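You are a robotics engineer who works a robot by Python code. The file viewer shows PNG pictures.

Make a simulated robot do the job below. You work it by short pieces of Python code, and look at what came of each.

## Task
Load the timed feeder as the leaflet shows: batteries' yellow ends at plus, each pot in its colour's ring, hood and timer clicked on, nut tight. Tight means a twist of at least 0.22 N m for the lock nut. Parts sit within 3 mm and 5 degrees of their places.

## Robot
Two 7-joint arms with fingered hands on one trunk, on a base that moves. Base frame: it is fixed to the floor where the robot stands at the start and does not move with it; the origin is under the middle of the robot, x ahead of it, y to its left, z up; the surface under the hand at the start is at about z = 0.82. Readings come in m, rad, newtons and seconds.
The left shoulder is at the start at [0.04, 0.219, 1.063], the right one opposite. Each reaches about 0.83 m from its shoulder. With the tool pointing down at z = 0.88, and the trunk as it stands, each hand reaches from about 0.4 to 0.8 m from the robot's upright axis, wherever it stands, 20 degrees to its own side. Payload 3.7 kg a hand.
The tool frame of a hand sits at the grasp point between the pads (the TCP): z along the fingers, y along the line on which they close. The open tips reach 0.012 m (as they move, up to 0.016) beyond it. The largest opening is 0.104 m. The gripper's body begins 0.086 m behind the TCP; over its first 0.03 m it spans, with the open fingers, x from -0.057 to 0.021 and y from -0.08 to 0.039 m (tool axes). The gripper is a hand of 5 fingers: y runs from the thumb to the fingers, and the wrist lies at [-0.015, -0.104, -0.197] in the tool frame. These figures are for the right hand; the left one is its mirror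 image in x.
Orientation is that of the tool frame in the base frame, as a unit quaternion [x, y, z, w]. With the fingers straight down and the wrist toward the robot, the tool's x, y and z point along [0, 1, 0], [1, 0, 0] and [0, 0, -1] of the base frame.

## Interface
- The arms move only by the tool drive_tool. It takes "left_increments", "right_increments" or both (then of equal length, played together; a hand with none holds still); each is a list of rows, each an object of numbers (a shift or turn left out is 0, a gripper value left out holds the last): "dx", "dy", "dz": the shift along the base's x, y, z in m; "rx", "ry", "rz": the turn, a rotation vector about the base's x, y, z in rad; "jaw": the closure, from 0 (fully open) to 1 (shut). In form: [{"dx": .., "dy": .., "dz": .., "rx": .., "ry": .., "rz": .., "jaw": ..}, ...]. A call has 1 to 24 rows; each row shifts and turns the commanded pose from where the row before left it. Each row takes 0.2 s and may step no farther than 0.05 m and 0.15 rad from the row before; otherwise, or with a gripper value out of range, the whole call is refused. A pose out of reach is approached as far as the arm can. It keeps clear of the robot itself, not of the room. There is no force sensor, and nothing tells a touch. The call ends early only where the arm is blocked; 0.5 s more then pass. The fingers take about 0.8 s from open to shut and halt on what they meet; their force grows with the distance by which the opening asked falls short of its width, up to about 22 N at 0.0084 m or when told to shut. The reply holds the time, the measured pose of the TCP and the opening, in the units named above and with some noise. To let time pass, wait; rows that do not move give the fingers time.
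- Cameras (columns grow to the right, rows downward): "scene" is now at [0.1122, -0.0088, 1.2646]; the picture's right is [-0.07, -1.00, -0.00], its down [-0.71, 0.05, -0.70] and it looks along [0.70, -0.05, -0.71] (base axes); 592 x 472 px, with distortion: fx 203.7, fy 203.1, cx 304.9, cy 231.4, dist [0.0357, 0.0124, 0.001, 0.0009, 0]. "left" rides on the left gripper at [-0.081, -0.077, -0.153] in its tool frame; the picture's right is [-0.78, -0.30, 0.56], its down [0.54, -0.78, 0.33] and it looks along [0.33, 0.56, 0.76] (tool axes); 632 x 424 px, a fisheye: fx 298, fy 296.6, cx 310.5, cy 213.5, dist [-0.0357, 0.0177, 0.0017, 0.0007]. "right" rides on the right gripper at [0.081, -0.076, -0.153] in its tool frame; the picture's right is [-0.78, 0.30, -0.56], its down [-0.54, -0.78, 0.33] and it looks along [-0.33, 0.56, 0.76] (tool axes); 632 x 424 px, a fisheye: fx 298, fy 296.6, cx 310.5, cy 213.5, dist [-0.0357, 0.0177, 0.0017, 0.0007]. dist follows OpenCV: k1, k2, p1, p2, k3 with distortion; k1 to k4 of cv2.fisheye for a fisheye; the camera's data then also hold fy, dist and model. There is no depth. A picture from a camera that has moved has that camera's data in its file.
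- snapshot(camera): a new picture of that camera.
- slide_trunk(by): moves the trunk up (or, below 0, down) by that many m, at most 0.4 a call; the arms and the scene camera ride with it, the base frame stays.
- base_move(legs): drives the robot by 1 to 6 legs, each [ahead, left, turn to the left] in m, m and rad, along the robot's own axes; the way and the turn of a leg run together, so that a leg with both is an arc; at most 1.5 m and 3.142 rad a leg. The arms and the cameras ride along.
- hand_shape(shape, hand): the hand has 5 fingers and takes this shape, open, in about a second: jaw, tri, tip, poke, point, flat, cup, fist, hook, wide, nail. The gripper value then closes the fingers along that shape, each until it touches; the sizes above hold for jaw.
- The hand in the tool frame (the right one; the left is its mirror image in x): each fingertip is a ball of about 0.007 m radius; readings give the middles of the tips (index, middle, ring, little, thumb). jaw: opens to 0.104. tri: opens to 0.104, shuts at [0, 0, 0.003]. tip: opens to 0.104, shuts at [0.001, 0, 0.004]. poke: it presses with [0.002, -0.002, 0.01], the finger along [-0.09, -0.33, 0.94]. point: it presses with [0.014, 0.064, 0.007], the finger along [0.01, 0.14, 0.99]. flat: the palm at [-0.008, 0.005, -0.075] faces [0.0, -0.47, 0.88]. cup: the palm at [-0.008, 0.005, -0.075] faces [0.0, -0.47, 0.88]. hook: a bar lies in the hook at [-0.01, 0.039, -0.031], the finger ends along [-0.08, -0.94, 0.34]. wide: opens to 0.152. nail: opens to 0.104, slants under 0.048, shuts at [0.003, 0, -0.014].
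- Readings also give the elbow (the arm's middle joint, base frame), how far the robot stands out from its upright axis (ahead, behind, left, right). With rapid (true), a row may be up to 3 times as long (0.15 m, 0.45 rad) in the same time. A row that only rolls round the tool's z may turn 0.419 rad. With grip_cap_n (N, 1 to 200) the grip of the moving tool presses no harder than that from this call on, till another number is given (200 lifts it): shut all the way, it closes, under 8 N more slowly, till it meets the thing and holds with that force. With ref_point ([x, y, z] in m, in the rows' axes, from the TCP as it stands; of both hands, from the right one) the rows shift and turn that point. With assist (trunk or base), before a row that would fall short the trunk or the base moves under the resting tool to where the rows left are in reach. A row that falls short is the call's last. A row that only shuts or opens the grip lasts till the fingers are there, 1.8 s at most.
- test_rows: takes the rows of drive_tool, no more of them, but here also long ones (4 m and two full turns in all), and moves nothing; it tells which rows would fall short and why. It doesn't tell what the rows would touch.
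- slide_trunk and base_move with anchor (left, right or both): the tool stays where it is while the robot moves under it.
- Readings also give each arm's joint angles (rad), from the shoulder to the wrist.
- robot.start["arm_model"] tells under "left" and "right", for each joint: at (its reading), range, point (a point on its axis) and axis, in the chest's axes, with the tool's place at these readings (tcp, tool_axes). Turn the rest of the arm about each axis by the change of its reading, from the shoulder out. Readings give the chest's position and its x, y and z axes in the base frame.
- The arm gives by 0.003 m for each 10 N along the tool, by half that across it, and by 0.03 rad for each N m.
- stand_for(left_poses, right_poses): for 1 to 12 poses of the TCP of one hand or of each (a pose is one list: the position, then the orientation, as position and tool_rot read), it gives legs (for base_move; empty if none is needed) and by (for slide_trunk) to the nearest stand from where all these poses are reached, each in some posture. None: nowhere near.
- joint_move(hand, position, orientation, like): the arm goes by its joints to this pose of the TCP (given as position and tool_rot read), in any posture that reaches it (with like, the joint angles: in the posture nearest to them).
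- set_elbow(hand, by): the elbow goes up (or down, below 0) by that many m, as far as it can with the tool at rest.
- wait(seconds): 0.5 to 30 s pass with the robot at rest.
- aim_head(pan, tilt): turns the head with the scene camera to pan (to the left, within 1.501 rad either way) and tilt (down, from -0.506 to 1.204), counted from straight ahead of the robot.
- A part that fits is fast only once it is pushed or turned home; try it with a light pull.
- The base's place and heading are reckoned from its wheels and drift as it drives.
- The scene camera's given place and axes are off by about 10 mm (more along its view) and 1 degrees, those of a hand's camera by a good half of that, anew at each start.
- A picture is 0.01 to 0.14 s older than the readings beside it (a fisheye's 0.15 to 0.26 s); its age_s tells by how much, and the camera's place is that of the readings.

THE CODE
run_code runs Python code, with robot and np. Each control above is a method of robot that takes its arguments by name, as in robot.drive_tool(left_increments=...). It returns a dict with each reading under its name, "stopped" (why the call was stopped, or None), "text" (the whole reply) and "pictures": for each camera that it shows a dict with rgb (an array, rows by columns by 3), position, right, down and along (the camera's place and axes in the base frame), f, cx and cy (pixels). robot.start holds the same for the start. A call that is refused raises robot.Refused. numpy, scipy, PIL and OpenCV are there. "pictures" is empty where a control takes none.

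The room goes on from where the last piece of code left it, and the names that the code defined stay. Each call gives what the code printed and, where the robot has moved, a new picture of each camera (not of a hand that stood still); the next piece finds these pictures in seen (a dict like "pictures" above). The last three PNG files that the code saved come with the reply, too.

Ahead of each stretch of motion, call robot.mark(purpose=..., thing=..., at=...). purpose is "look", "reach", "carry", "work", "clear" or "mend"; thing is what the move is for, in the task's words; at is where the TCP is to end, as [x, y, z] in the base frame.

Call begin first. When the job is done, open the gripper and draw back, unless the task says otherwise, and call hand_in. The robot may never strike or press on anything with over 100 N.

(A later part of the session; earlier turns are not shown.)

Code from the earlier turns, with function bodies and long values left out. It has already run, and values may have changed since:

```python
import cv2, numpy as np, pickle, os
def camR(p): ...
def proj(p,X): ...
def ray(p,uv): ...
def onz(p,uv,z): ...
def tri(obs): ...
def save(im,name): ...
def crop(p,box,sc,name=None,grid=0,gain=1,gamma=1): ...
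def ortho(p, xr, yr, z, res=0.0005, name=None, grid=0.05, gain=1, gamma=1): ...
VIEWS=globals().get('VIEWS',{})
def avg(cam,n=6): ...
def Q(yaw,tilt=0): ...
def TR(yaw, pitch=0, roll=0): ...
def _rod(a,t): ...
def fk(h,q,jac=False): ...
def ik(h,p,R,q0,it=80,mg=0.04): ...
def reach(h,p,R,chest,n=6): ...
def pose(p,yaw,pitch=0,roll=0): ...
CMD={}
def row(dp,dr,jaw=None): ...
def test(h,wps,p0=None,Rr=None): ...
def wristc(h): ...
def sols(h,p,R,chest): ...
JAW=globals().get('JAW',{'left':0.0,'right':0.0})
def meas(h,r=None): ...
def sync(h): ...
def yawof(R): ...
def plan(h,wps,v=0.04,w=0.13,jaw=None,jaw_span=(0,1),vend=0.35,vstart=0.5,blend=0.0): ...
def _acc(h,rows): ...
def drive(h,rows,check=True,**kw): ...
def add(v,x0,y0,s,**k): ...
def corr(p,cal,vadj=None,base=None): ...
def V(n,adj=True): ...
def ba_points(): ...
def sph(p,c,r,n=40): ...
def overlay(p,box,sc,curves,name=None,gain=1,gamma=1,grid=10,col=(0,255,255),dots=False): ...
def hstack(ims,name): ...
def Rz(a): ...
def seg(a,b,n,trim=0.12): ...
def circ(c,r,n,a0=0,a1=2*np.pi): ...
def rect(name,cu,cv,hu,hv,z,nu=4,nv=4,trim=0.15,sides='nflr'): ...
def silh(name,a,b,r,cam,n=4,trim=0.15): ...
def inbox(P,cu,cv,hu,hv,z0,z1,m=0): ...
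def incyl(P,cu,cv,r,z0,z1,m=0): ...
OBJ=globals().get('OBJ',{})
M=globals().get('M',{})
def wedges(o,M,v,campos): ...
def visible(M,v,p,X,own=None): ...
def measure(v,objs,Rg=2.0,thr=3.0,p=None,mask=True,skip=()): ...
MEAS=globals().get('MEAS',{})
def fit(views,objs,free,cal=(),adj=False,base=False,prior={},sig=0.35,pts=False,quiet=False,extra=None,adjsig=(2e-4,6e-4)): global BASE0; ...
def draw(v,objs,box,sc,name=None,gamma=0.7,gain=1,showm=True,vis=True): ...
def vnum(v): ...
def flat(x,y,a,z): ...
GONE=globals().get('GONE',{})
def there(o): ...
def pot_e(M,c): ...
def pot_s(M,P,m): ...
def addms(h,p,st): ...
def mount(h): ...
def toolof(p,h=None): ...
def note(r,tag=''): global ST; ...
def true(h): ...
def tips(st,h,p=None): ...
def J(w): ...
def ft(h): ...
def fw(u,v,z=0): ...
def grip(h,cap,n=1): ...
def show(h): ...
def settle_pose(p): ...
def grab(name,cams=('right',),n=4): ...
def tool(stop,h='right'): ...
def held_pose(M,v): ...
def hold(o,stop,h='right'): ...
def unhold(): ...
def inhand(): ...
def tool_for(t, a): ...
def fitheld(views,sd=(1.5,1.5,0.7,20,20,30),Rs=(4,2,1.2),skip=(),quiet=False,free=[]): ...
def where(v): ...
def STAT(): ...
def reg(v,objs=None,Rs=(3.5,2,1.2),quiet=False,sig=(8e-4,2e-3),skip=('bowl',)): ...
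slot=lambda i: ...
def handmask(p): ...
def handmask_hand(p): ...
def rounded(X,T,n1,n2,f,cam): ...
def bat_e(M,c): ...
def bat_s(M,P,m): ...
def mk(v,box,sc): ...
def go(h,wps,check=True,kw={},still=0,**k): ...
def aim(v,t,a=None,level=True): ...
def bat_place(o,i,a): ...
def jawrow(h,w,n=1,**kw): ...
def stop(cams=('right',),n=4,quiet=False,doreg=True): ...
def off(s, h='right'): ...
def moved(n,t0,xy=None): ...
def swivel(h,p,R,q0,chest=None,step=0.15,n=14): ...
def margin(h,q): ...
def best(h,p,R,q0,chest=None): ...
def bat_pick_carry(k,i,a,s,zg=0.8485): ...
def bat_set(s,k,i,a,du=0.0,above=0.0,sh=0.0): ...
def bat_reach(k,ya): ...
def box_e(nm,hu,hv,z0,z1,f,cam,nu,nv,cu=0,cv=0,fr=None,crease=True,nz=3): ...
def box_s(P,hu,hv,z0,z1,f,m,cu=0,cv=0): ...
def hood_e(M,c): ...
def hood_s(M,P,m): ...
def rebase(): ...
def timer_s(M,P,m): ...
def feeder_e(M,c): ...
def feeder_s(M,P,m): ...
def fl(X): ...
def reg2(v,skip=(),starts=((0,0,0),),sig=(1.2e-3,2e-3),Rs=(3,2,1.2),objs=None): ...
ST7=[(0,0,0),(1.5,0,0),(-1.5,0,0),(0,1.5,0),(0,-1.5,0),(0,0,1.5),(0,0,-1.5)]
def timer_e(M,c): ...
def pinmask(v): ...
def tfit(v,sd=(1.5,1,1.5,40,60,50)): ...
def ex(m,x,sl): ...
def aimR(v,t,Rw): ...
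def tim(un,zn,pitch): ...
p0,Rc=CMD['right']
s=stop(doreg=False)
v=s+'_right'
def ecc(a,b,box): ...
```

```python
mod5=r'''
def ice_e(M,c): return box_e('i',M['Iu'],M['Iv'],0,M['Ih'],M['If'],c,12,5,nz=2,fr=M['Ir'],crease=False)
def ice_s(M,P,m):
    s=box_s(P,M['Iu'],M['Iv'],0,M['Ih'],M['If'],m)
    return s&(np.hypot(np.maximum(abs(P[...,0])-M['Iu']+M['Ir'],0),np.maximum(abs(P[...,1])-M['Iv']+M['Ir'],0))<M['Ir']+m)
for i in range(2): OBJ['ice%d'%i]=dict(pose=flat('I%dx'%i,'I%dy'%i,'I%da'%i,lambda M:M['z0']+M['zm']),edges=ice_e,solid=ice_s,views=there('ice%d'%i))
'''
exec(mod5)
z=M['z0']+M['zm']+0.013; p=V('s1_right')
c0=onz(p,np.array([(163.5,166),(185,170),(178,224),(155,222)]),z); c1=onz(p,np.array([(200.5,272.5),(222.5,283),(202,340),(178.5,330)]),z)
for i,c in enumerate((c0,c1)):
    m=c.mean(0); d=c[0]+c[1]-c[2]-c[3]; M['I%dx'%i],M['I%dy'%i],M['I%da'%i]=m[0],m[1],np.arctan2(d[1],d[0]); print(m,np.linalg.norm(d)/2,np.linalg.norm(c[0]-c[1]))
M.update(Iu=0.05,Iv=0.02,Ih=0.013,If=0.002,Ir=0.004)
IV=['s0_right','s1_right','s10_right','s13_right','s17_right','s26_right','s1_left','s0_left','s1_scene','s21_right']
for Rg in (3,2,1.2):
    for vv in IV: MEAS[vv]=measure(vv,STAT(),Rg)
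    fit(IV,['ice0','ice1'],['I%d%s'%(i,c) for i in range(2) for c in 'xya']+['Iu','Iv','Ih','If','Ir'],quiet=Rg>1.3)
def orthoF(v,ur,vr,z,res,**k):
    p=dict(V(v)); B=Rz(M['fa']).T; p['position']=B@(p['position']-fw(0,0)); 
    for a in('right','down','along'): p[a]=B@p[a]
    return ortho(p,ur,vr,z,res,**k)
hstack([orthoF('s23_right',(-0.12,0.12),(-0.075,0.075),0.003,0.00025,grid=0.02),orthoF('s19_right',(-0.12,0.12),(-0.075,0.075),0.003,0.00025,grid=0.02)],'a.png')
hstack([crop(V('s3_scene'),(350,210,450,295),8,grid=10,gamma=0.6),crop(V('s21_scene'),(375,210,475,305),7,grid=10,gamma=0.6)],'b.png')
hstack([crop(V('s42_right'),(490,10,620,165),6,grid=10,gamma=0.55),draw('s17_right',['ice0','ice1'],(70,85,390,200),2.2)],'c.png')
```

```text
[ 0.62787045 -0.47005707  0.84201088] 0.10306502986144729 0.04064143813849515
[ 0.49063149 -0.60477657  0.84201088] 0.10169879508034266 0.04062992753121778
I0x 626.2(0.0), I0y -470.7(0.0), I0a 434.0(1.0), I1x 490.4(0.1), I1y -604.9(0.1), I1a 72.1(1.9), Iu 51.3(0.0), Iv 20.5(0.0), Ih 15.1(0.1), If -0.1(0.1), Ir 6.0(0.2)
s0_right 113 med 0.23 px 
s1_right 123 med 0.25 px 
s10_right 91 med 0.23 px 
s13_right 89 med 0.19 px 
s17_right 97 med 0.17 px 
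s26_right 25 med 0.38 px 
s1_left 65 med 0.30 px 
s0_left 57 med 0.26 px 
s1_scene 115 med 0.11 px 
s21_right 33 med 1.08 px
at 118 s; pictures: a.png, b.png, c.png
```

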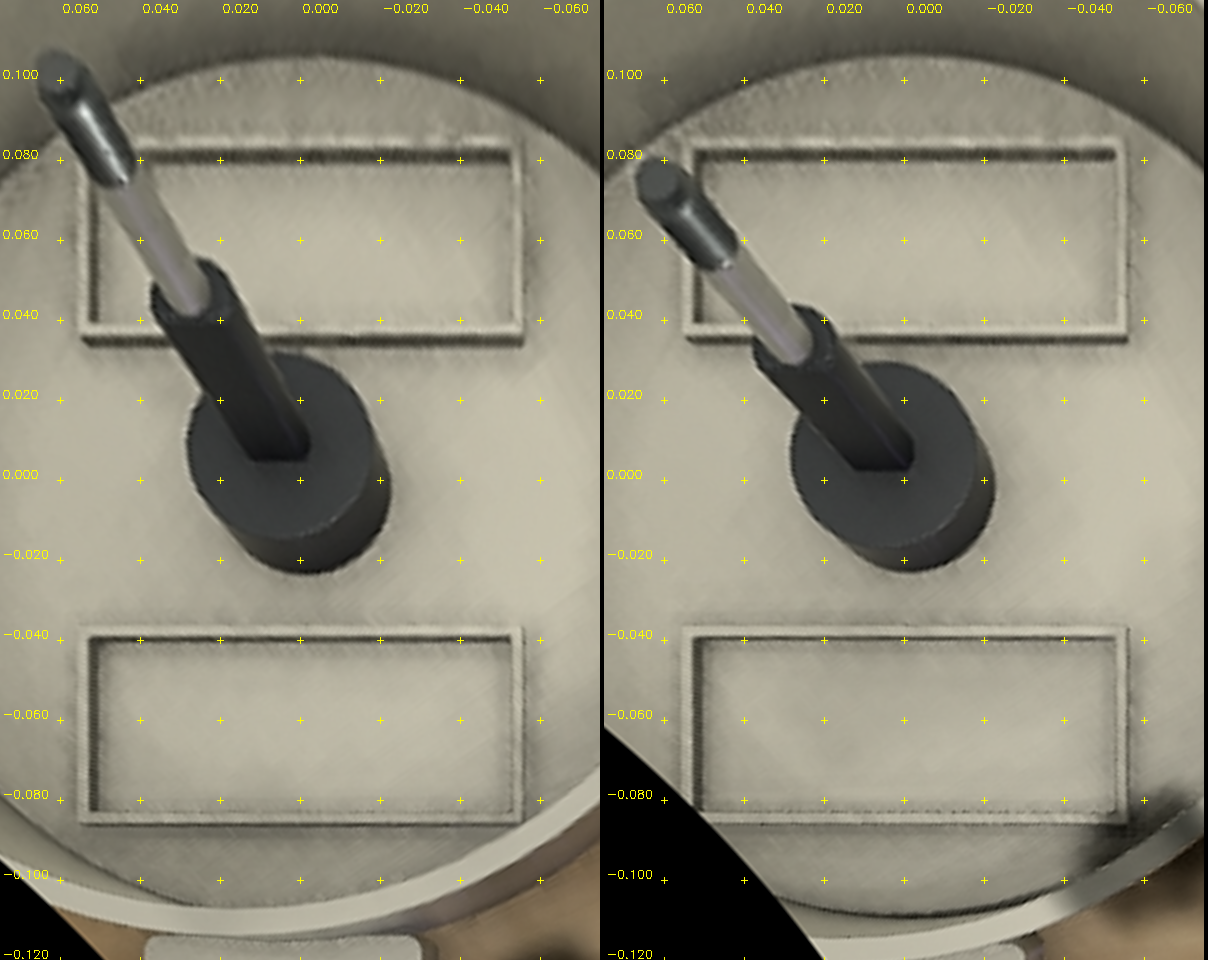

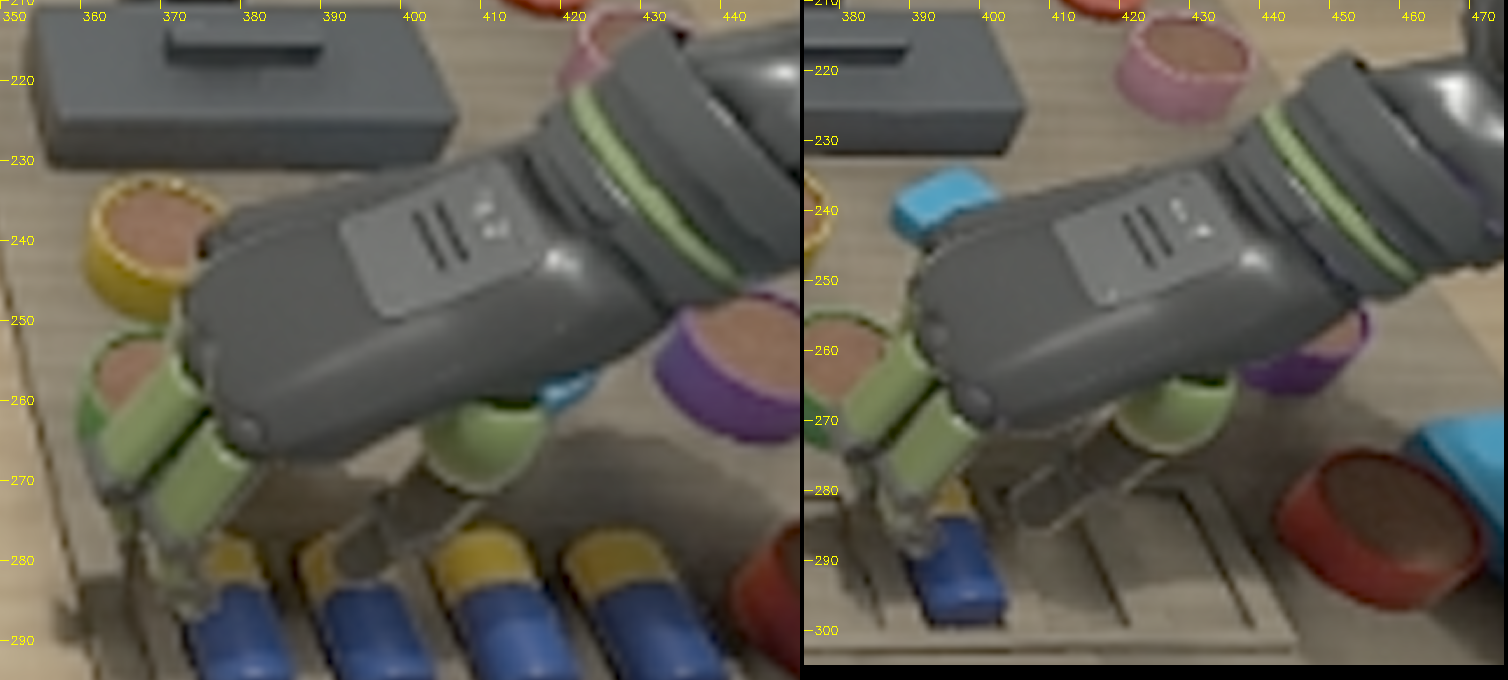

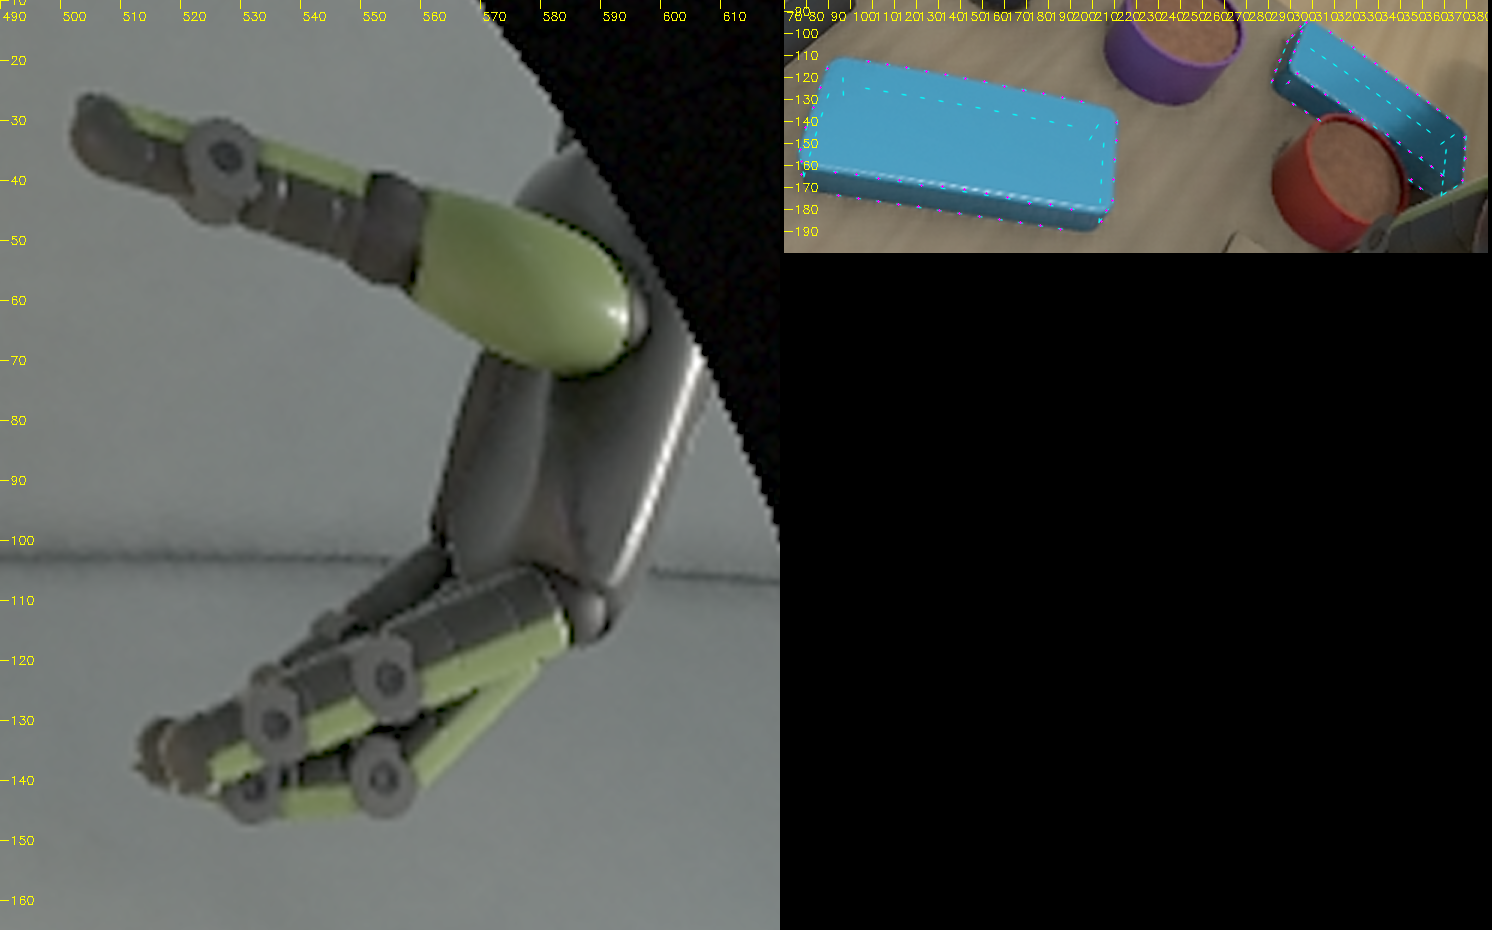

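```python
def toolray(v,uv):
    h=VIEWS[v]['cam']; q,R=tool(v.split('_')[0],h); p=V(v); return R.inv().apply(p['position']-q),R.inv().apply(ray(p,np.array(uv,float)))
def onx(v,uv,x):
    o,d=toolray(v,uv); return np.round((o+d*(x-o[0])/d[0])*1000,1)
print('tri w33 index DIP,PIP',onx('s3_right',(313.5,213),0.016),onx('s3_right',(339.5,193.5),0.018))
print('tri w22 index DIP,PIP',onx('s15_right',(312,222),0.016),onx('s15_right',(338,199),0.018))
print('tip w44 index DIP,PIP',onx('s35_right',(327.5,213),0.009),onx('s35_right',(352,190),0.013))
print('open index DIP,PIP',onx('s2_right',(330,185),0.017),onx('s2_right',(349,180),0.019))
# left hand (open) seen by the right camera and by its own camera -> tool frame
q,R=meas('left',VIEWS['s42_right']['st']); p=V('s42_right')
def lx(uv,x):
    o=R.inv().apply(p['position']-q); d=R.inv().apply(ray(p,np.array(uv,float))); return np.round((o+d*(x-o[0])/d[0])*1000,1)
for n,uv,x in (('idx tip',(521,136),-0.006),('idx DIP',(536,130.5),-0.013),('idx PIP',(555,123),-0.015),('idx MCP',(586,113),-0.012),('mid DIP',(532,141),0.004),('mid PIP',(554,139.5),0.003),('th tip',(507,33),0),('th IP',(527.5,35.5),-0.011),('th MP',(555,48),-0.004),('th base',(594,62),0.0)): print(n,lx(uv,x))
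for v_,uv in (('s3_right',(299,318)),('s35_right',(296,327)),('s34_right',(292.5,339)),('s2_right',(287,352)),('s15_right',(300,307))):
    print(v_,[onx(v_,uv,x).tolist() for x in (0.010,0.014,0.018)],VIEWS[v_]['st']['right_fingertips'][4])
hstack([crop(V('s29_scene'),(280,190,370,275),8,grid=10,gamma=0.5),crop(V('s34_scene'),(350,140,470,225),7,grid=10,gamma=0.5)],'b.png')
```

```text
tri w33 index DIP,PIP [16.  35.7 -2.3] [ 18.   36.3 -31. ]
tri w22 index DIP,PIP [16.  27.3 -4.9] [ 18.   31.9 -31.3]
tip w44 index DIP,PIP [ 9.  38.3 -7.3] [ 13.   40.8 -35. ]
open index DIP,PIP [ 17.   53.7 -13.5] [ 19.   41.9 -38.7]
idx tip [-6.  57.7  6.9]
idx DIP [-13.   51.1 -10.3]
idx PIP [-15.   42.5 -34.4]
idx MCP [-12.   30.2 -78.4]
mid DIP [ 4.  63.9 -9.7]
mid PIP [  3.   61.7 -39. ]
th tip [  0.  -61.4   5.7]
th IP [-11.  -55.4 -15.8]
th MP [ -4.  -43.4 -50.6]
th base [   0.   -30.6 -104.2]
s3_right [[10.0, -35.0, -17.4], [14.0, -37.0, -24.7], [18.0, -39.1, -31.9]] [-0.0005, -0.0262, 0.0031]
s35_right [[10.0, -40.0, -17.6], [14.0, -41.8, -24.8], [18.0, -43.6, -32.0]] [-0.0006, -0.0297, 0.0032]
s34_right [[10.0, -46.6, -18.2], [14.0, -48.1, -25.4], [18.0, -49.5, -32.6]] [-0.0007, -0.0395, 0.0026]
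s2_right [[10.0, -53.8, -17.3], [14.0, -54.8, -24.6], [18.0, -55.8, -31.8]] [0.0007, -0.0596, 0.0022]
s15_right [[10.0, -28.5, -14.6], [14.0, -30.9, -22.0], [18.0, -33.3, -29.4]] [0.0002, -0.0185, 0.0035]
at 118 s; pictures: b.png
```

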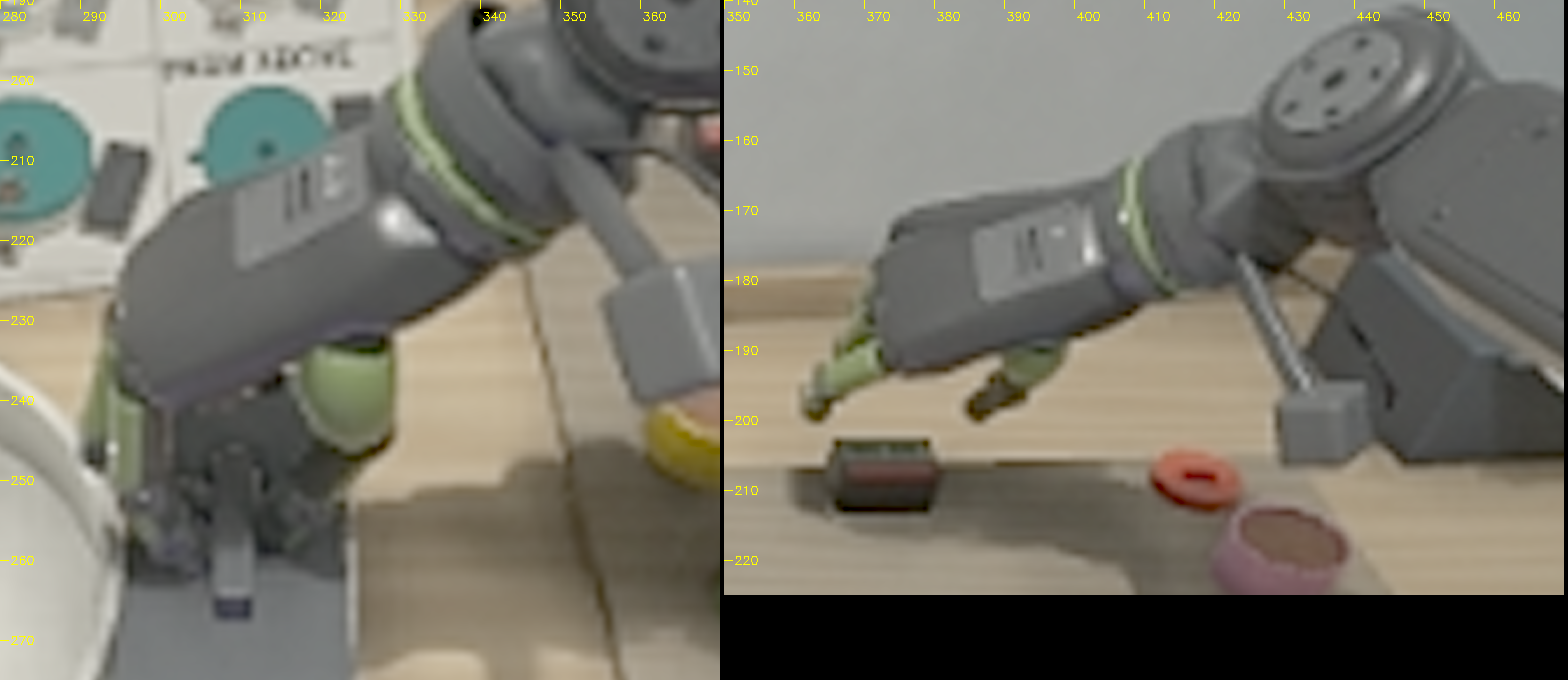

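```python
import inspect
show('right'); print(CMD['right'], JAW)
print(M)
print(OBJ.keys(), GONE)
sc=robot.snapshot(camera='scene')
from PIL import Image
im=Image.fromarray(sc['pictures']['scene']['rgb']).resize((1184,944),Image.LANCZOS); im.save('/tmp/a.png')
```

```text
right t 118.4 pos [ 0.4434 -0.0148  0.8559] yaw 83.3 err mm [ 1.5  0.7 -1.2] rot mrad [-1.  7.  5.] open 0.0419 q [ 1.43  0.04 -1.81  2.16  0.47 -1.29  0.69]
(array([ 0.44193943, -0.01546472,  0.8571257 ]), Rotation.from_matrix(array([[-0.83644639,  0.12151424,  0.53440782],
                            [ 0.11062114,  0.9924736 , -0.05252734],
                            [-0.53676848,  0.0151805 , -0.843593  ]]))) {'left': 0.0, 'right': 1.0}
{'zero': 0, 'z0': 0.827, 'zm': 0.002010883432883186, 'fx': 0.5847655724003294, 'fy': -0.02954507940911955, 'fa': -0.09724807853903598, 'Hr': 0.04013646789923743, 'Ro': 0.11570038988880531, 'Ri': 0.11003292830972874, 'bu': -0.00011220604266564126, 'bv': -0.15566132116804324, 'bp': 0.03601219232838826, 'pw': 0.013469646093421387, 'pl': 0.02597865501142979, 'zw': 0.023504365141553154, 'zb': 0.011666774831647452, 'fu': 0.07393317890169293, 'fv': 0.031885538807569946, 'tou': -0.139, 'tv': 0.00015929639311065505, 'tohu': 0.024913148263853716, 'tohv': 0.03304402138884652, 'zt': 0.0141522766854751, 'tu': -0.14175801393749582, 'thu': 0.017643257350115734, 'thv': 0.025785054908543353, 'ztf': 0.006415550168373089, 'zh': 0.01617423369297418, 'rh': 0.021806699536211265, 'zf': -0.0006263606557486393, 'br': 0.013054442372516952, 'bl': 0.02461744676272098, 'by': 0.006522653034780967, 'bz': 0.013381363007119708, 'ph': 0.025874613268276267, 'pr': 0.024426256344216222, 'yelx': 0.6527970578054665, 'yely': -0.3711339479784352, 'grnx': 0.571253941177761, 'grny': -0.3786090443652638, 'redx':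 0.4992803100922135, 'redy': -0.5440685567046977, 'purx': 0.5877977264651226, 'pury': -0.5590712571178228, 'orax': 0.6623481334252718, 'oray': -0.6066677148211838, 'pnkx': 0.73813556232475, 'pnky': -0.5946447091700581, 'b0x': 0.5011525276471217, 'b0y': -0.3503639891596941, 'b0a': -0.04696521790465175, 'b1x': 0.4993939959800314, 'b1y': -0.3922551105049895, 'b1a': -0.03320029848090378, 'b2x': 0.4974616117157016, 'b2y': -0.4343950919449059, 'b2a': -0.05306223842447514, 'b3x': 0.49584691019379185, 'b3y': -0.47736410647258776, 'b3a': -0.0556664417907763, 'hx': 0.0017659469384170936, 'hy': 0.0005566862936767402, 'hz': -0.0005272527601369351, 'hrx': -0.0025616479766254487, 'hry': 0.0793016566687544, 'hrz': 0.003165536854830112, 'bf': 0.002352403202446741, 'sb0x': 0.5870044055579937, 'sb0y': -0.18591032122476725, 'sb0a': -1.651196452916094, 'grn_10x': 0.5809942077620743, 'grn_10y': -0.34959602187855865, 'red_11x': 0.4961629989191881, 'red_11y': -0.5376001512514651, 'sb3x': np.float64(0.6232952365544783), 'sb3y': np.float64(-0.18972746205723617), 'sb3a': 1.4735482482558606, 'red_14x': 0.49744377405252216, 'red_14y': -0.5403798966284787, 'sb2x': np.float64(0.5516111576773836), 'sb2y': np.float64(-0.18273426388116853), 'sb2a': 1.4735482482558606, 'sb1x': np.float64(0.5157691182388361), 'sb1y': np.float64(-0.17923766479313474), 'sb1a': -1.6680444053339325, 'Hx': 0.739987632419432, 'Hy': -0.4265874222948446, 'Ha': -1.6543053061830304, 'Hu': 0.07775790223652405, 'Hv': 0.03635460136655899, 'Hh': 0.03043094266966318, 'Hf': 0.001, 'Ru': 0.029204854986914382, 'Rv': 0.0054996371007744625, 'Rh': 0.012670618663575694, 'Hr4': 0.006741545104096837, 'Tx': 0.8180901863948915, 'Ty': -0.42993033973843814, 'Ta': -0.07036194665937417, 'Tu': 0.017, 'Tv': 0.025, 'Th': 0.023, 'Tf': 0.001, 'Tr': 0.001,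 'Lc': 0.004478471022080607, 'Lu': 0.010313162747843118, 'Lv': 0.022362613957683596, 'Sc': -0.010571048906866155, 'Su': 0.004858456624413026, 'Sv': 0.020805160871940148, 'iHx': np.float64(0.5695321773966572), 'iHy': np.float64(-0.18448256342518546), 'iHa': -0.09724807853903598, 'ztab': -0.007435739828618628, 'tor': 0.004075725991368704, 'taper': 0.05, 'I0x': 0.6261772748197106, 'I0y': -0.47071345757796423, 'I0a': 0.43399452235903024, 'I1x': 0.4904255969535984, 'I1y': -0.6049238092870451, 'I1a': 0.07214016912036113, 'Iu': 0.051326176918422776, 'Iv': 0.0205102003861371, 'Ih': 0.015103651393450455, 'If': -0.00010936002168385027, 'Ir': 0.006011183094130644}
dict_keys(['feeder', 'bat0', 'bat1', 'bat2', 'bat3', 'cradle', 'yel', 'grn', 'red', 'pur', 'ora', 'pnk', 'inbat0', 'grn_10', 'red_11', 'inbat3', 'red_14', 'inbat2', 'inbat1', 'hood', 'timer', 'inhood', 'held', 'ice0', 'ice1']) {'bat0': 5, 'bat3': 14, 'bat2': 18, 'bat1': 22, 'hood': 27, 'timer': 35}
at 118 s; pictures: a.png
```

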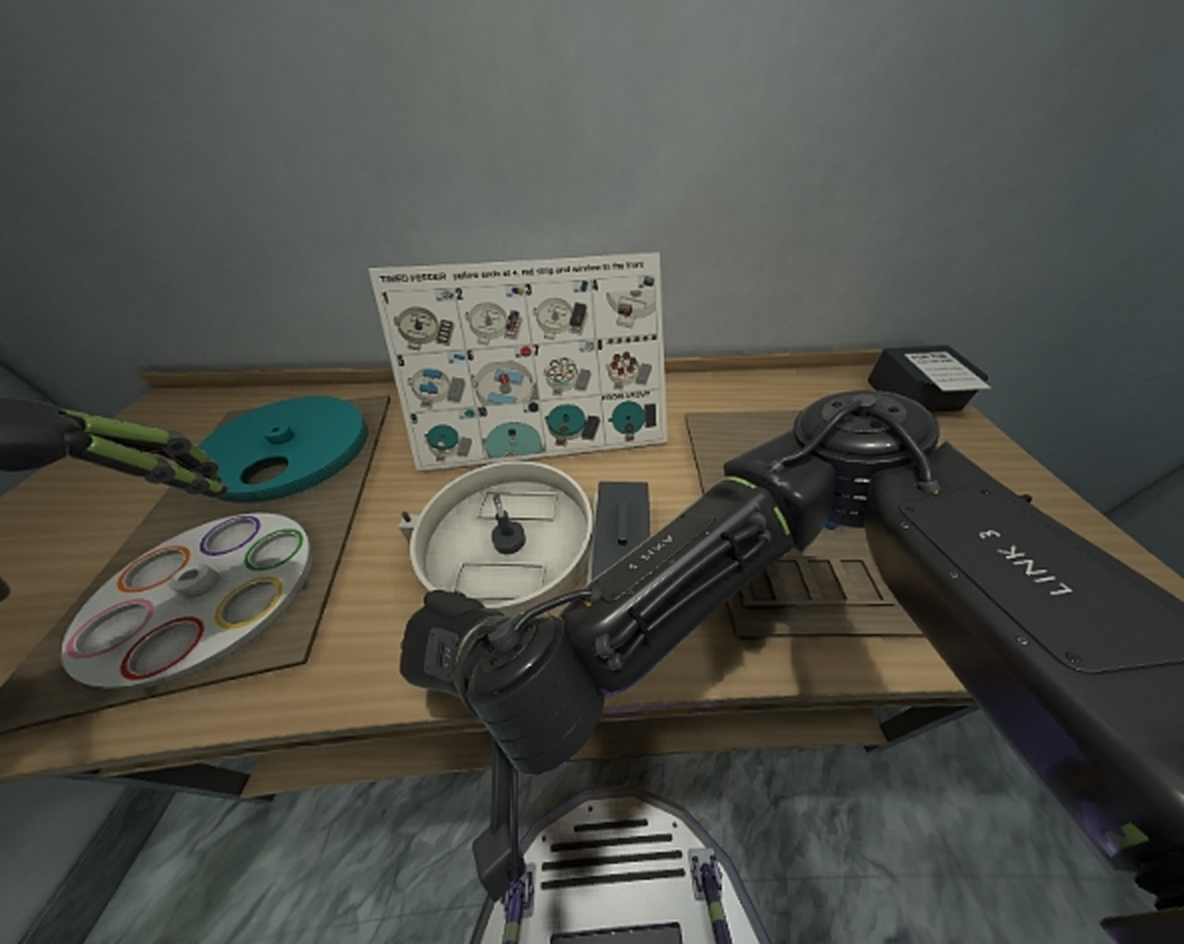

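```python
print(OBJ['ice0'])
print(VIEWS['s12_right'].keys())
for n in ['s12_right','s15_right','s21_right','s7_right','s46_right','s30_right','s36_right','s38_right']:
    v=V(n); 
    # leaflet centre
    print(n, proj(v,np.array([[0.80,-0.08,0.93]])).round(0))
a=crop(V('s12_right'),(0,0,632,424),2,'/tmp/a.png')
a=crop(V('s28_right'),(0,0,632,424),2,'/tmp/b.png')
a=crop(V('s46_right'),(0,0,632,424),2,'/tmp/c.png')
```

```text
{'pose': <function flat.<locals>.<lambda> at 0x7f144450f4c0>, 'edges': <function ice_e at 0x7f144450fd80>, 'solid': <function ice_s at 0x7f144450c2c0>, 'views': <function there.<locals>.<lambda> at 0x7f144450c400>}
dict_keys(['position', 'right', 'down', 'along', 'f', 'cx', 'cy', 'fy', 'dist', 'model', 'age_s', 'rgb', 'cam', 'pstd', 'st', 'cmd', 'raw', 'mixed'])
s12_right [[285.   2.]]
s15_right [[288.   5.]]
s21_right [[517. 167.]]
s7_right [[303.  -6.]]
s46_right [[432. 391.]]
s30_right [[504. 250.]]
s36_right [[434. 396.]]
s38_right [[439. 395.]]
at 118 s; pictures: a.png, b.png, c.png
```

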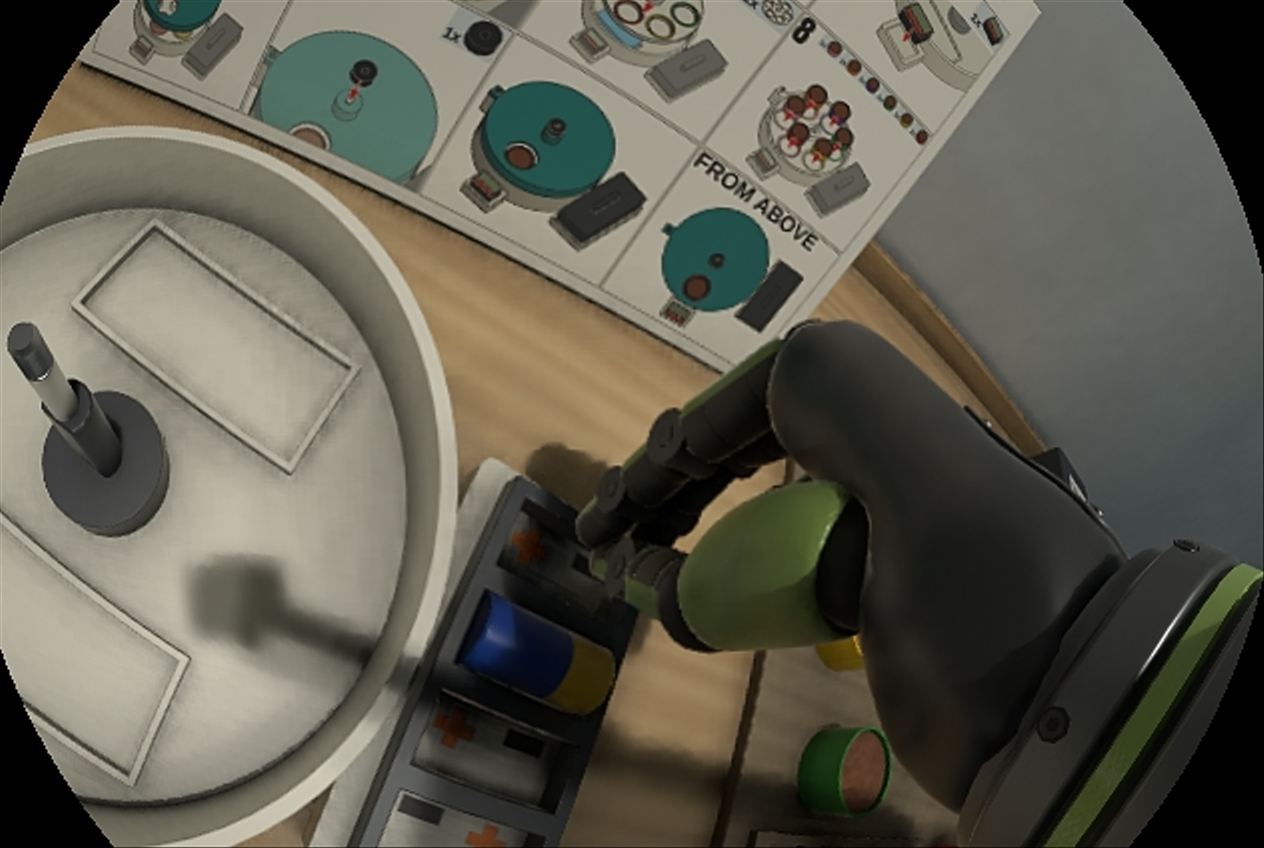

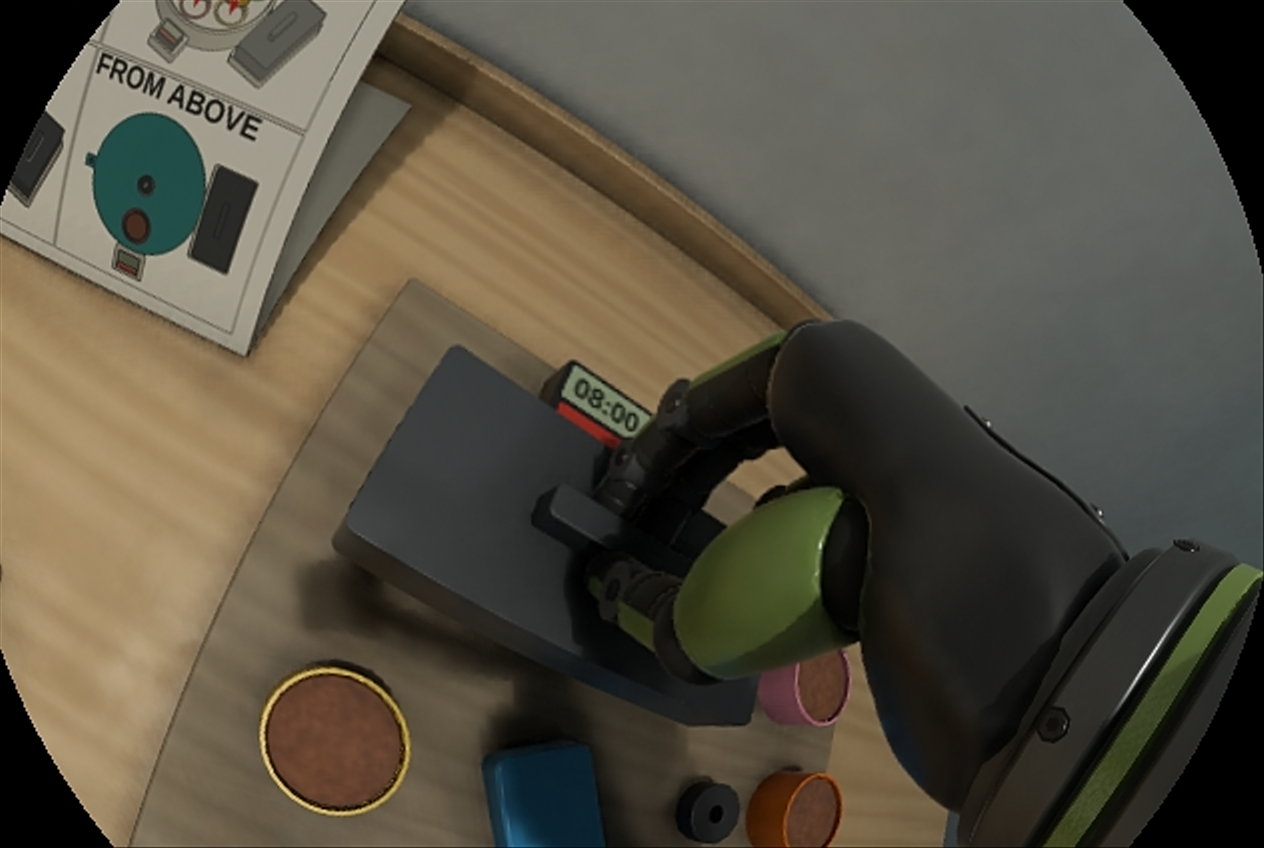

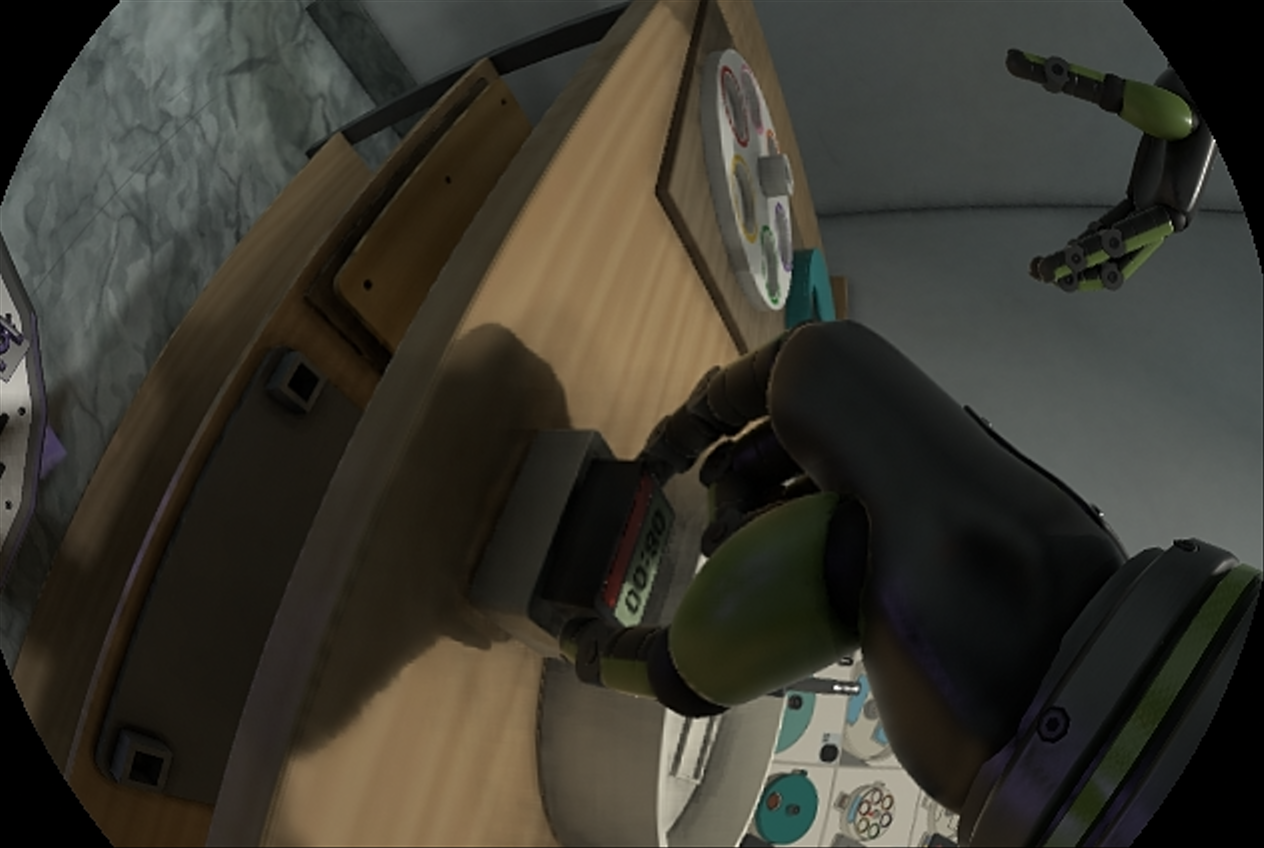

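```python
M['If']=0.001
q0=np.array(ST['right']['joints']) if 'joints' in ST.get('right',{}) else None
print(ST.keys())
print({k:(v if not hasattr(v,'shape') else v.round(3)) for k,v in ST['right'].items()} if 'right' in ST else '')
```

```text
dict_keys(['stopped', 'text', 't', 'left_position', 'left_tool_rot', 'left_opening', 'left_shape', 'left_fingertips', 'left_joint angles', 'left_elbow', 'right_position', 'right_tool_rot', 'right_opening', 'right_shape', 'right_fingertips', 'right_joint angles', 'right_elbow', "right joints allow a turn about the tool's z of", 'trunk travel left (down, up)', 'robot x, y, heading', 'stands out', 'chest position', 'chest axes', 'head pan, tilt', 'pictures'])
at 118 s; pictures: none, as the robot has not moved
```

```python
q0=np.array(ST['right_joint angles'])
fa=np.degrees(M['fa'])
def tb(name,p,R,h='right'):
    r=best(h,np.array(p),R,np.array(ST[h+'_joint angles']))
    print(name,np.round(p,3),r if r is None else [np.round(x,2) for x in r] if isinstance(r,(tuple,list)) else r)
tb('ice1',(0.49,-0.605,0.84),TR(4))
tb('near',fw(-0.061,0,0.012),TR(90+fa))
tb('near lean',fw(-0.061,0,0.012),TR(90+fa,0,-8))
tb('ice0 -65',(0.64,-0.465,0.84),TR(-65))
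tb('ice0 115',(0.612,-0.477,0.84),TR(115))
tb('far',fw(0.061,0.015,0.012),TR(fa))
for y in (-60,-30,0,30,60): tb('washer %d'%y,(0.8086,-0.591,0.84),TR(y))
```

```text
Traceback (most recent call last):
  File "code78", line 6, in <module>
    tb('ice1',(0.49,-0.605,0.84),TR(4))
    ~~^^^^^^^^^^^^^^^^^^^^^^^^^^^^^^^^^
  File "code78", line 5, in tb
    print(name,np.round(p,3),r if r is None else [np.round(x,2) for x in r] if isinstance(r,(tuple,list)) else r)
                                                  ~~~~~~~~^^^^^
numpy._core._exceptions._UFuncNoLoopError: ufunc 'multiply' did not contain a loop with signature matching types (dtype('<U16'), dtype('float64')) -> None
at 118 s; pictures: none, as the robot has not moved
```

```python
def tb(name,p,R,h='right'):
    r=best(h,np.array(p),R,np.array(ST[h+'_joint angles']))
    print(name,np.round(p,3),r)
tb('ice1',(0.49,-0.605,0.84),TR(4))
tb('near',fw(-0.061,0,0.012),TR(90+fa))
tb('near lean',fw(-0.061,0,0.012),TR(90+fa,0,-8))
tb('ice0 -65',(0.64,-0.465,0.84),TR(-65))
tb('ice0 115',(0.612,-0.477,0.84),TR(115))
tb('far',fw(0.061,0.015,0.012),TR(fa))
for y in (-60,-30,0,30,60): tb('washer %d'%y,(0.8086,-0.591,0.84),TR(y))
```

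```text
ice1 [ 0.49  -0.605  0.84 ] ('margin 0.46 (j4)', [0.14, 1.95, -0.78, 2.05, 1.19, -0.24, 0.63], 'elbow z 1.228', 'ok z', array([0.961, 1.251]))
near [ 0.524 -0.024  0.839] ('margin 0.62 (j2)', [1.36, 0.22, -1.59, 1.67, 1.38, -0.87, -0.03], 'elbow z 1.055', 'ok z', array([0.872, 1.24 ]))
near lean [ 0.524 -0.024  0.839] ('margin 0.63 (j2)', [1.29, 0.23, -1.53, 1.76, 1.12, -0.96, 0.06], 'elbow z 1.034', 'ok z', array([0.863, 1.261]))
ice0 -65 [ 0.64  -0.465  0.84 ] ('margin 0.46 (j6)', [1.69, 0.8, -2.02, 1.74, 1.03, -1.54, 2.17], 'elbow z 1.142', 'ok z', array([0.991, 1.221]))
ice0 115 [ 0.612 -0.477  0.84 ] ('margin 0.50 (j5)', [1.57, 0.86, -1.9, 1.06, 2.36, -1.5, -1.95], 'elbow z 1.116', 'ok z', array([0.999, 1.165]))
far [ 0.647 -0.021  0.839] ('margin 0.29 (j2)', [1.33, -0.11, -1.54, 1.28, 0.68, -1.51, 1.52], 'elbow z 1.046', 'ok z', array([0.926, 1.197]))
washer -60 [ 0.809 -0.591  0.84 ] ('margin 0.50 (j4)', [1.38, 0.49, -1.41, 0.53, 0.82, -1.2, 1.23], 'elbow z 1.071', 'ok z', array([1.018, 1.124]))
washer -30 [ 0.809 -0.591  0.84 ] ('margin 0.74 (j4)', [1.42, 0.7, -1.58, 0.77, 1.12, -0.91, 0.79], 'elbow z 1.083', 'ok z', array([0.984, 1.147]))
washer 0 [ 0.809 -0.591  0.84 ] ('margin 0.57 (j4)', [1.46, 0.71, -1.72, 0.61, 1.8, -0.74, -0.15], 'elbow z 1.091', 'ok z', array([1.01 , 1.132]))
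washer 30 [ 0.809 -0.591  0.84 ] None
washer 60 [ 0.809 -0.591  0.84 ] None
at 118 s; pictures: none, as the robot has not moved
```

```python
p0,R0=CMD['right']
robot.mark(purpose='clear',thing='timer',at=[0.43,-0.03,0.93])
r=drive('right',[row([0,0,-0.002],[0,0,0],J(0.062))],grip_cap_n=200)
r=jawrow('right',0.062)
show('right')
unhold()
p0,R0=CMD['right']
robot.mark(purpose='reach',thing='ice pack',at=[0.49,-0.605,0.905])
r=go('right',[(p0+np.array([-0.012,0,0.05]),R0),(np.array([0.44,-0.12,0.965]),TR(72,0,-20)),(np.array([0.48,-0.50,0.965]),TR(14)),(np.array([0.487,-0.600,0.905]),TR(4.1))],v=0.04,w=0.13,jaw=0.0,jaw_span=(0.3,0.8))
print(r['stopped']); show('right')
r=robot.hand_shape(shape='wide',hand='right'); note(r); JAW['right']=0
print(r['right_opening'],np.round(ft('right'),4))
s=stop(cams=('right','scene')); print(s)
```

```text
right t 119.8 pos [ 0.4431 -0.0147  0.8545] yaw 83.1 err mm [ 1.2  0.8 -0.6] rot mrad [-0.  5.  1.] open 0.063 q [ 1.43  0.04 -1.81  2.16  0.46 -1.29  0.69]
right t 120.2 pos [ 0.4431 -0.0148  0.8543] yaw 83.1 err mm [ 1.2  0.7 -0.8] rot mrad [-0.  5.  1.] open 0.0636 q [ 1.43  0.04 -1.81  2.16  0.46 -1.29  0.69]
Traceback (most recent call last):
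  File "code80", line 9, in <module>
    r=go('right',[(p0+np.array([-0.012,0,0.05]),R0),(np.array([0.44,-0.12,0.965]),TR(72,0,-20)),(np.array([0.48,-0.50,0.965]),TR(14)),(np.array([0.487,-0.600,0.905]),TR(4.1))],v=0.04,w=0.13,jaw=0.0,jaw_span=(0.3,0.8))
                                                                                  ~~^^^^^^^^^^
ValueError: setting an array element with a sequence.
at 120 s; pictures: scene, right
```

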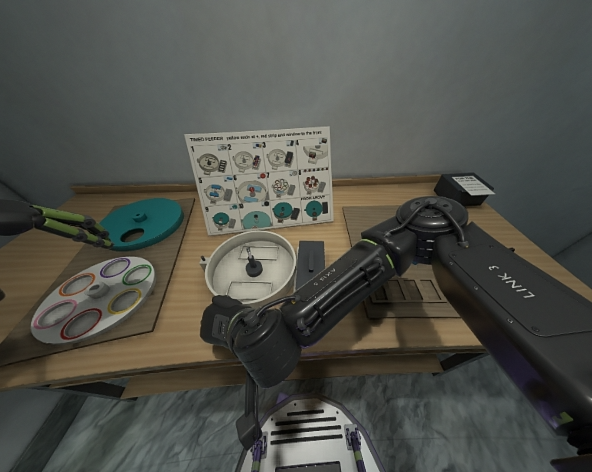

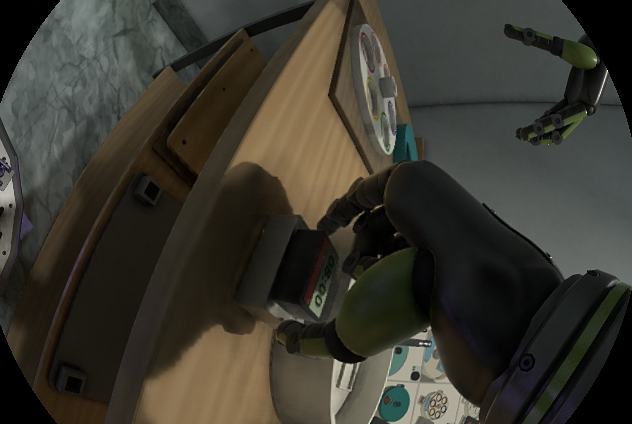

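```python
import dis, types
def globs(fn):
    out=set()
    def rec(c):
        for i in dis.get_instructions(c):
            if i.opname in('LOAD_GLOBAL',): out.add(i.argval)
        for k in c.co_consts:
            if isinstance(k,types.CodeType): rec(k)
    rec(fn.__code__); return out
USED={}
for k_,f_ in list(globals().items()):
    if isinstance(f_,types.FunctionType) and f_.__globals__ is globals():
        for g_ in globs(f_): USED.setdefault(g_,[]).append(k_)
print({k_:v_[:4] for k_,v_ in USED.items() if k_ in globals() and not isinstance(globals()[k_],(types.FunctionType,types.ModuleType,type))})
dis.dis(TR)
```

```text
{'robot': ['avg', 'test', 'drive', 'true'], 'R0': ['TR'], '_A': ['fk', 'ik', 'reach', 'wristc'], 'rng': ['reach', 'sols'], 'CMD': ['test', 'sync', 'plan', '_acc'], 'LAST': ['note'], 'LOG': ['note'], 'ST': ['meas', 'show', 'grab', 'ft'], 'JAW': ['plan', '_acc', 'grip', 'jawrow'], 'VADJ': ['grab', 'V', 'fit', 'tool'], 'VIEWS': ['grab', 'V', 'ba_points', 'measure'], 'OBS': ['add', 'ba_points', 'fit'], 'BASE0': ['V', 'fit'], 'CAL': ['V', 'fit'], 'OBJ': ['wedges', 'visible', 'measure', 'draw'], '_S': ['visible'], 'M': ['measure', 'fit', 'draw', 'fw'], 'PT': ['fit'], 'MEAS': ['fit', 'draw', 'reg', 'fitheld'], 'GONE': ['there', 'hold', 'bat_pick_carry'], 'MS': ['addms', 'mount'], '_TC': ['reg', 'held_pose', 'hold', 'fitheld'], 'HELD': ['held_pose', 'hold', 'inhand', 'aim'], 'HP': ['hold', 'fitheld', 'rebase', 'tfit'], 'SN': ['stop', 'bat_pick_carry'], 'PX': ['ex'], 'v': ['ex'], 'p': ['lx'], 'q': ['lx'], 'R': ['lx']}
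  4           RESUME                   0

  6           LOAD_GLOBAL              0 (Rot)
              LOAD_ATTR                3 (from_euler + NULL|self)
              LOAD_CONST               1 ('z')
              LOAD_FAST                0 (yaw)
              LOAD_CONST               2 (True)
              LOAD_CONST               3 (('degrees',))
              CALL_KW                  3
              LOAD_GLOBAL              0 (Rot)
              LOAD_ATTR                5 (from_matrix + NULL|self)
              LOAD_GLOBAL              6 (R0)
              CALL                     1
              BINARY_OP                5 (*)
              LOAD_GLOBAL              0 (Rot)
              LOAD_ATTR                3 (from_euler + NULL|self)
              LOAD_CONST               4 ('xy')
              LOAD_FAST_LOAD_FAST     18 (pitch, roll)
              BUILD_LIST               2
              LOAD_CONST               2 (True)
              LOAD_CONST               3 (('degrees',))
              CALL_KW                  3
              BINARY_OP                5 (*)
              RETURN_VALUE
at 120 s; pictures: none, as the robot has not moved
```

```python
R0=np.array([[0,1,0],[1,0,0],[0,0,-1]],float)
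pc,Rc=CMD['right']
print((TR(83,0,-32).inv()*Rc).magnitude())
robot.mark(purpose='reach',thing='ice pack',at=[0.487,-0.600,0.905])
r=go('right',[(pc+np.array([-0.012,0,0.05]),Rc),(np.array([0.44,-0.12,0.965]),TR(72,0,-20)),(np.array([0.48,-0.50,0.965]),TR(14)),(np.array([0.487,-0.600,0.905]),TR(4.1))],v=0.04,w=0.13,jaw=0.0,jaw_span=(0.3,0.8))
print(r['stopped']); show('right')
r=robot.hand_shape(shape='wide',hand='right'); note(r); JAW['right']=0
print(r['right_opening'],np.round(ft('right'),4))
s=stop(cams=('right','scene')); print(s)
```

```text
0.017242208276441757
NOT RUN: right hand would fall short: row 7, 8, 9, 10, 11, 12, 13, 14, 15, 16, 17, 18, 19 (row 7: joint 4 at its end (1 is at the shoulder); short by 0.02 m and 0.052 rad; another posture of the arm reaches the last pose; with assist the robot looks for a place from which the rows are in reach)
right fingertips at the last pose, as now bent (base frame): [[0.526, -0.596, 0.902], [0.485, -0.608, 0.954], [0.483, -0.625, 0.962], [0.482, -0.636, 0.968], [0.449, -0.602, 0.903]]
Traceback (most recent call last):
  File "code82", line 6, in <module>
    print(r['stopped']); show('right')
          ~^^^^^^^^^^^
TypeError: 'NoneType' object is not subscriptable
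at 120 s; pictures: scene
```

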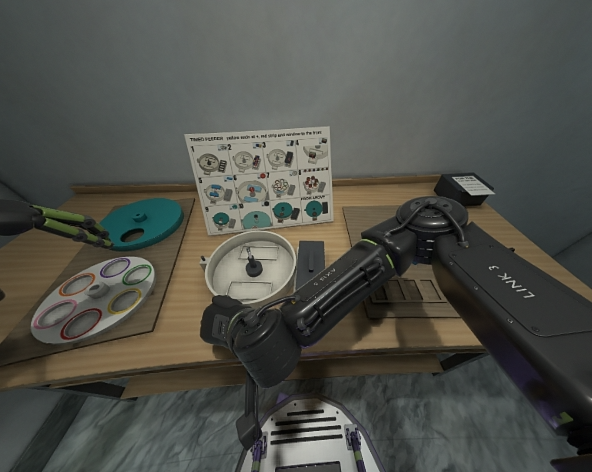

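```python
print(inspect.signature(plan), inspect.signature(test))
wps=[(pc+np.array([-0.008,0,0.05]),Rc),(np.array([0.50,-0.11,0.955]),TR(78,0,-12)),(np.array([0.58,-0.32,0.955]),TR(50)),(np.array([0.55,-0.53,0.95]),TR(16)),(np.array([0.487,-0.600,0.905]),TR(4.1))]
rows=plan('right',wps,v=0.045,w=0.13,jaw=0.0,jaw_span=(0.3,0.8))
print(len(rows))
t=robot.test_rows(right_increments=rows[:24]); print(t['text'])
for p_,R_ in wps: tb('',p_,R_)
```

```text
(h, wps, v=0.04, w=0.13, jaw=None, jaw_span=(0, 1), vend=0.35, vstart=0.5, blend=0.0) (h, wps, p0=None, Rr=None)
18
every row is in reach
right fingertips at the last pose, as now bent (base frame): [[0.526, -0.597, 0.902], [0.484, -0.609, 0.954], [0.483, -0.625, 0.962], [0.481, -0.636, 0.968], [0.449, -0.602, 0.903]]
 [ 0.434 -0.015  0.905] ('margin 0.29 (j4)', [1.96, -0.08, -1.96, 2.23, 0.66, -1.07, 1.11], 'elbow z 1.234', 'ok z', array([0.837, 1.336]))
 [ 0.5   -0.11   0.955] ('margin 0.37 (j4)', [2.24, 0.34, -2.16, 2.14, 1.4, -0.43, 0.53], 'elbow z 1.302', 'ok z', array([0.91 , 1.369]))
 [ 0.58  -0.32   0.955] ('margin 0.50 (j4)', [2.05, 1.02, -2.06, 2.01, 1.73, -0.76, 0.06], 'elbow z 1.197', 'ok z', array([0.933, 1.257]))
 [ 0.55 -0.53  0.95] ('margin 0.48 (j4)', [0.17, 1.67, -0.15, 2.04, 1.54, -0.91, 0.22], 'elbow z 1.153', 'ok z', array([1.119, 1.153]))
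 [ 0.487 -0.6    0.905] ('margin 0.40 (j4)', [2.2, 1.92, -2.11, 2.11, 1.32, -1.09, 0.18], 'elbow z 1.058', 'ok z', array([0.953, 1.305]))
at 120 s; pictures: scene
```

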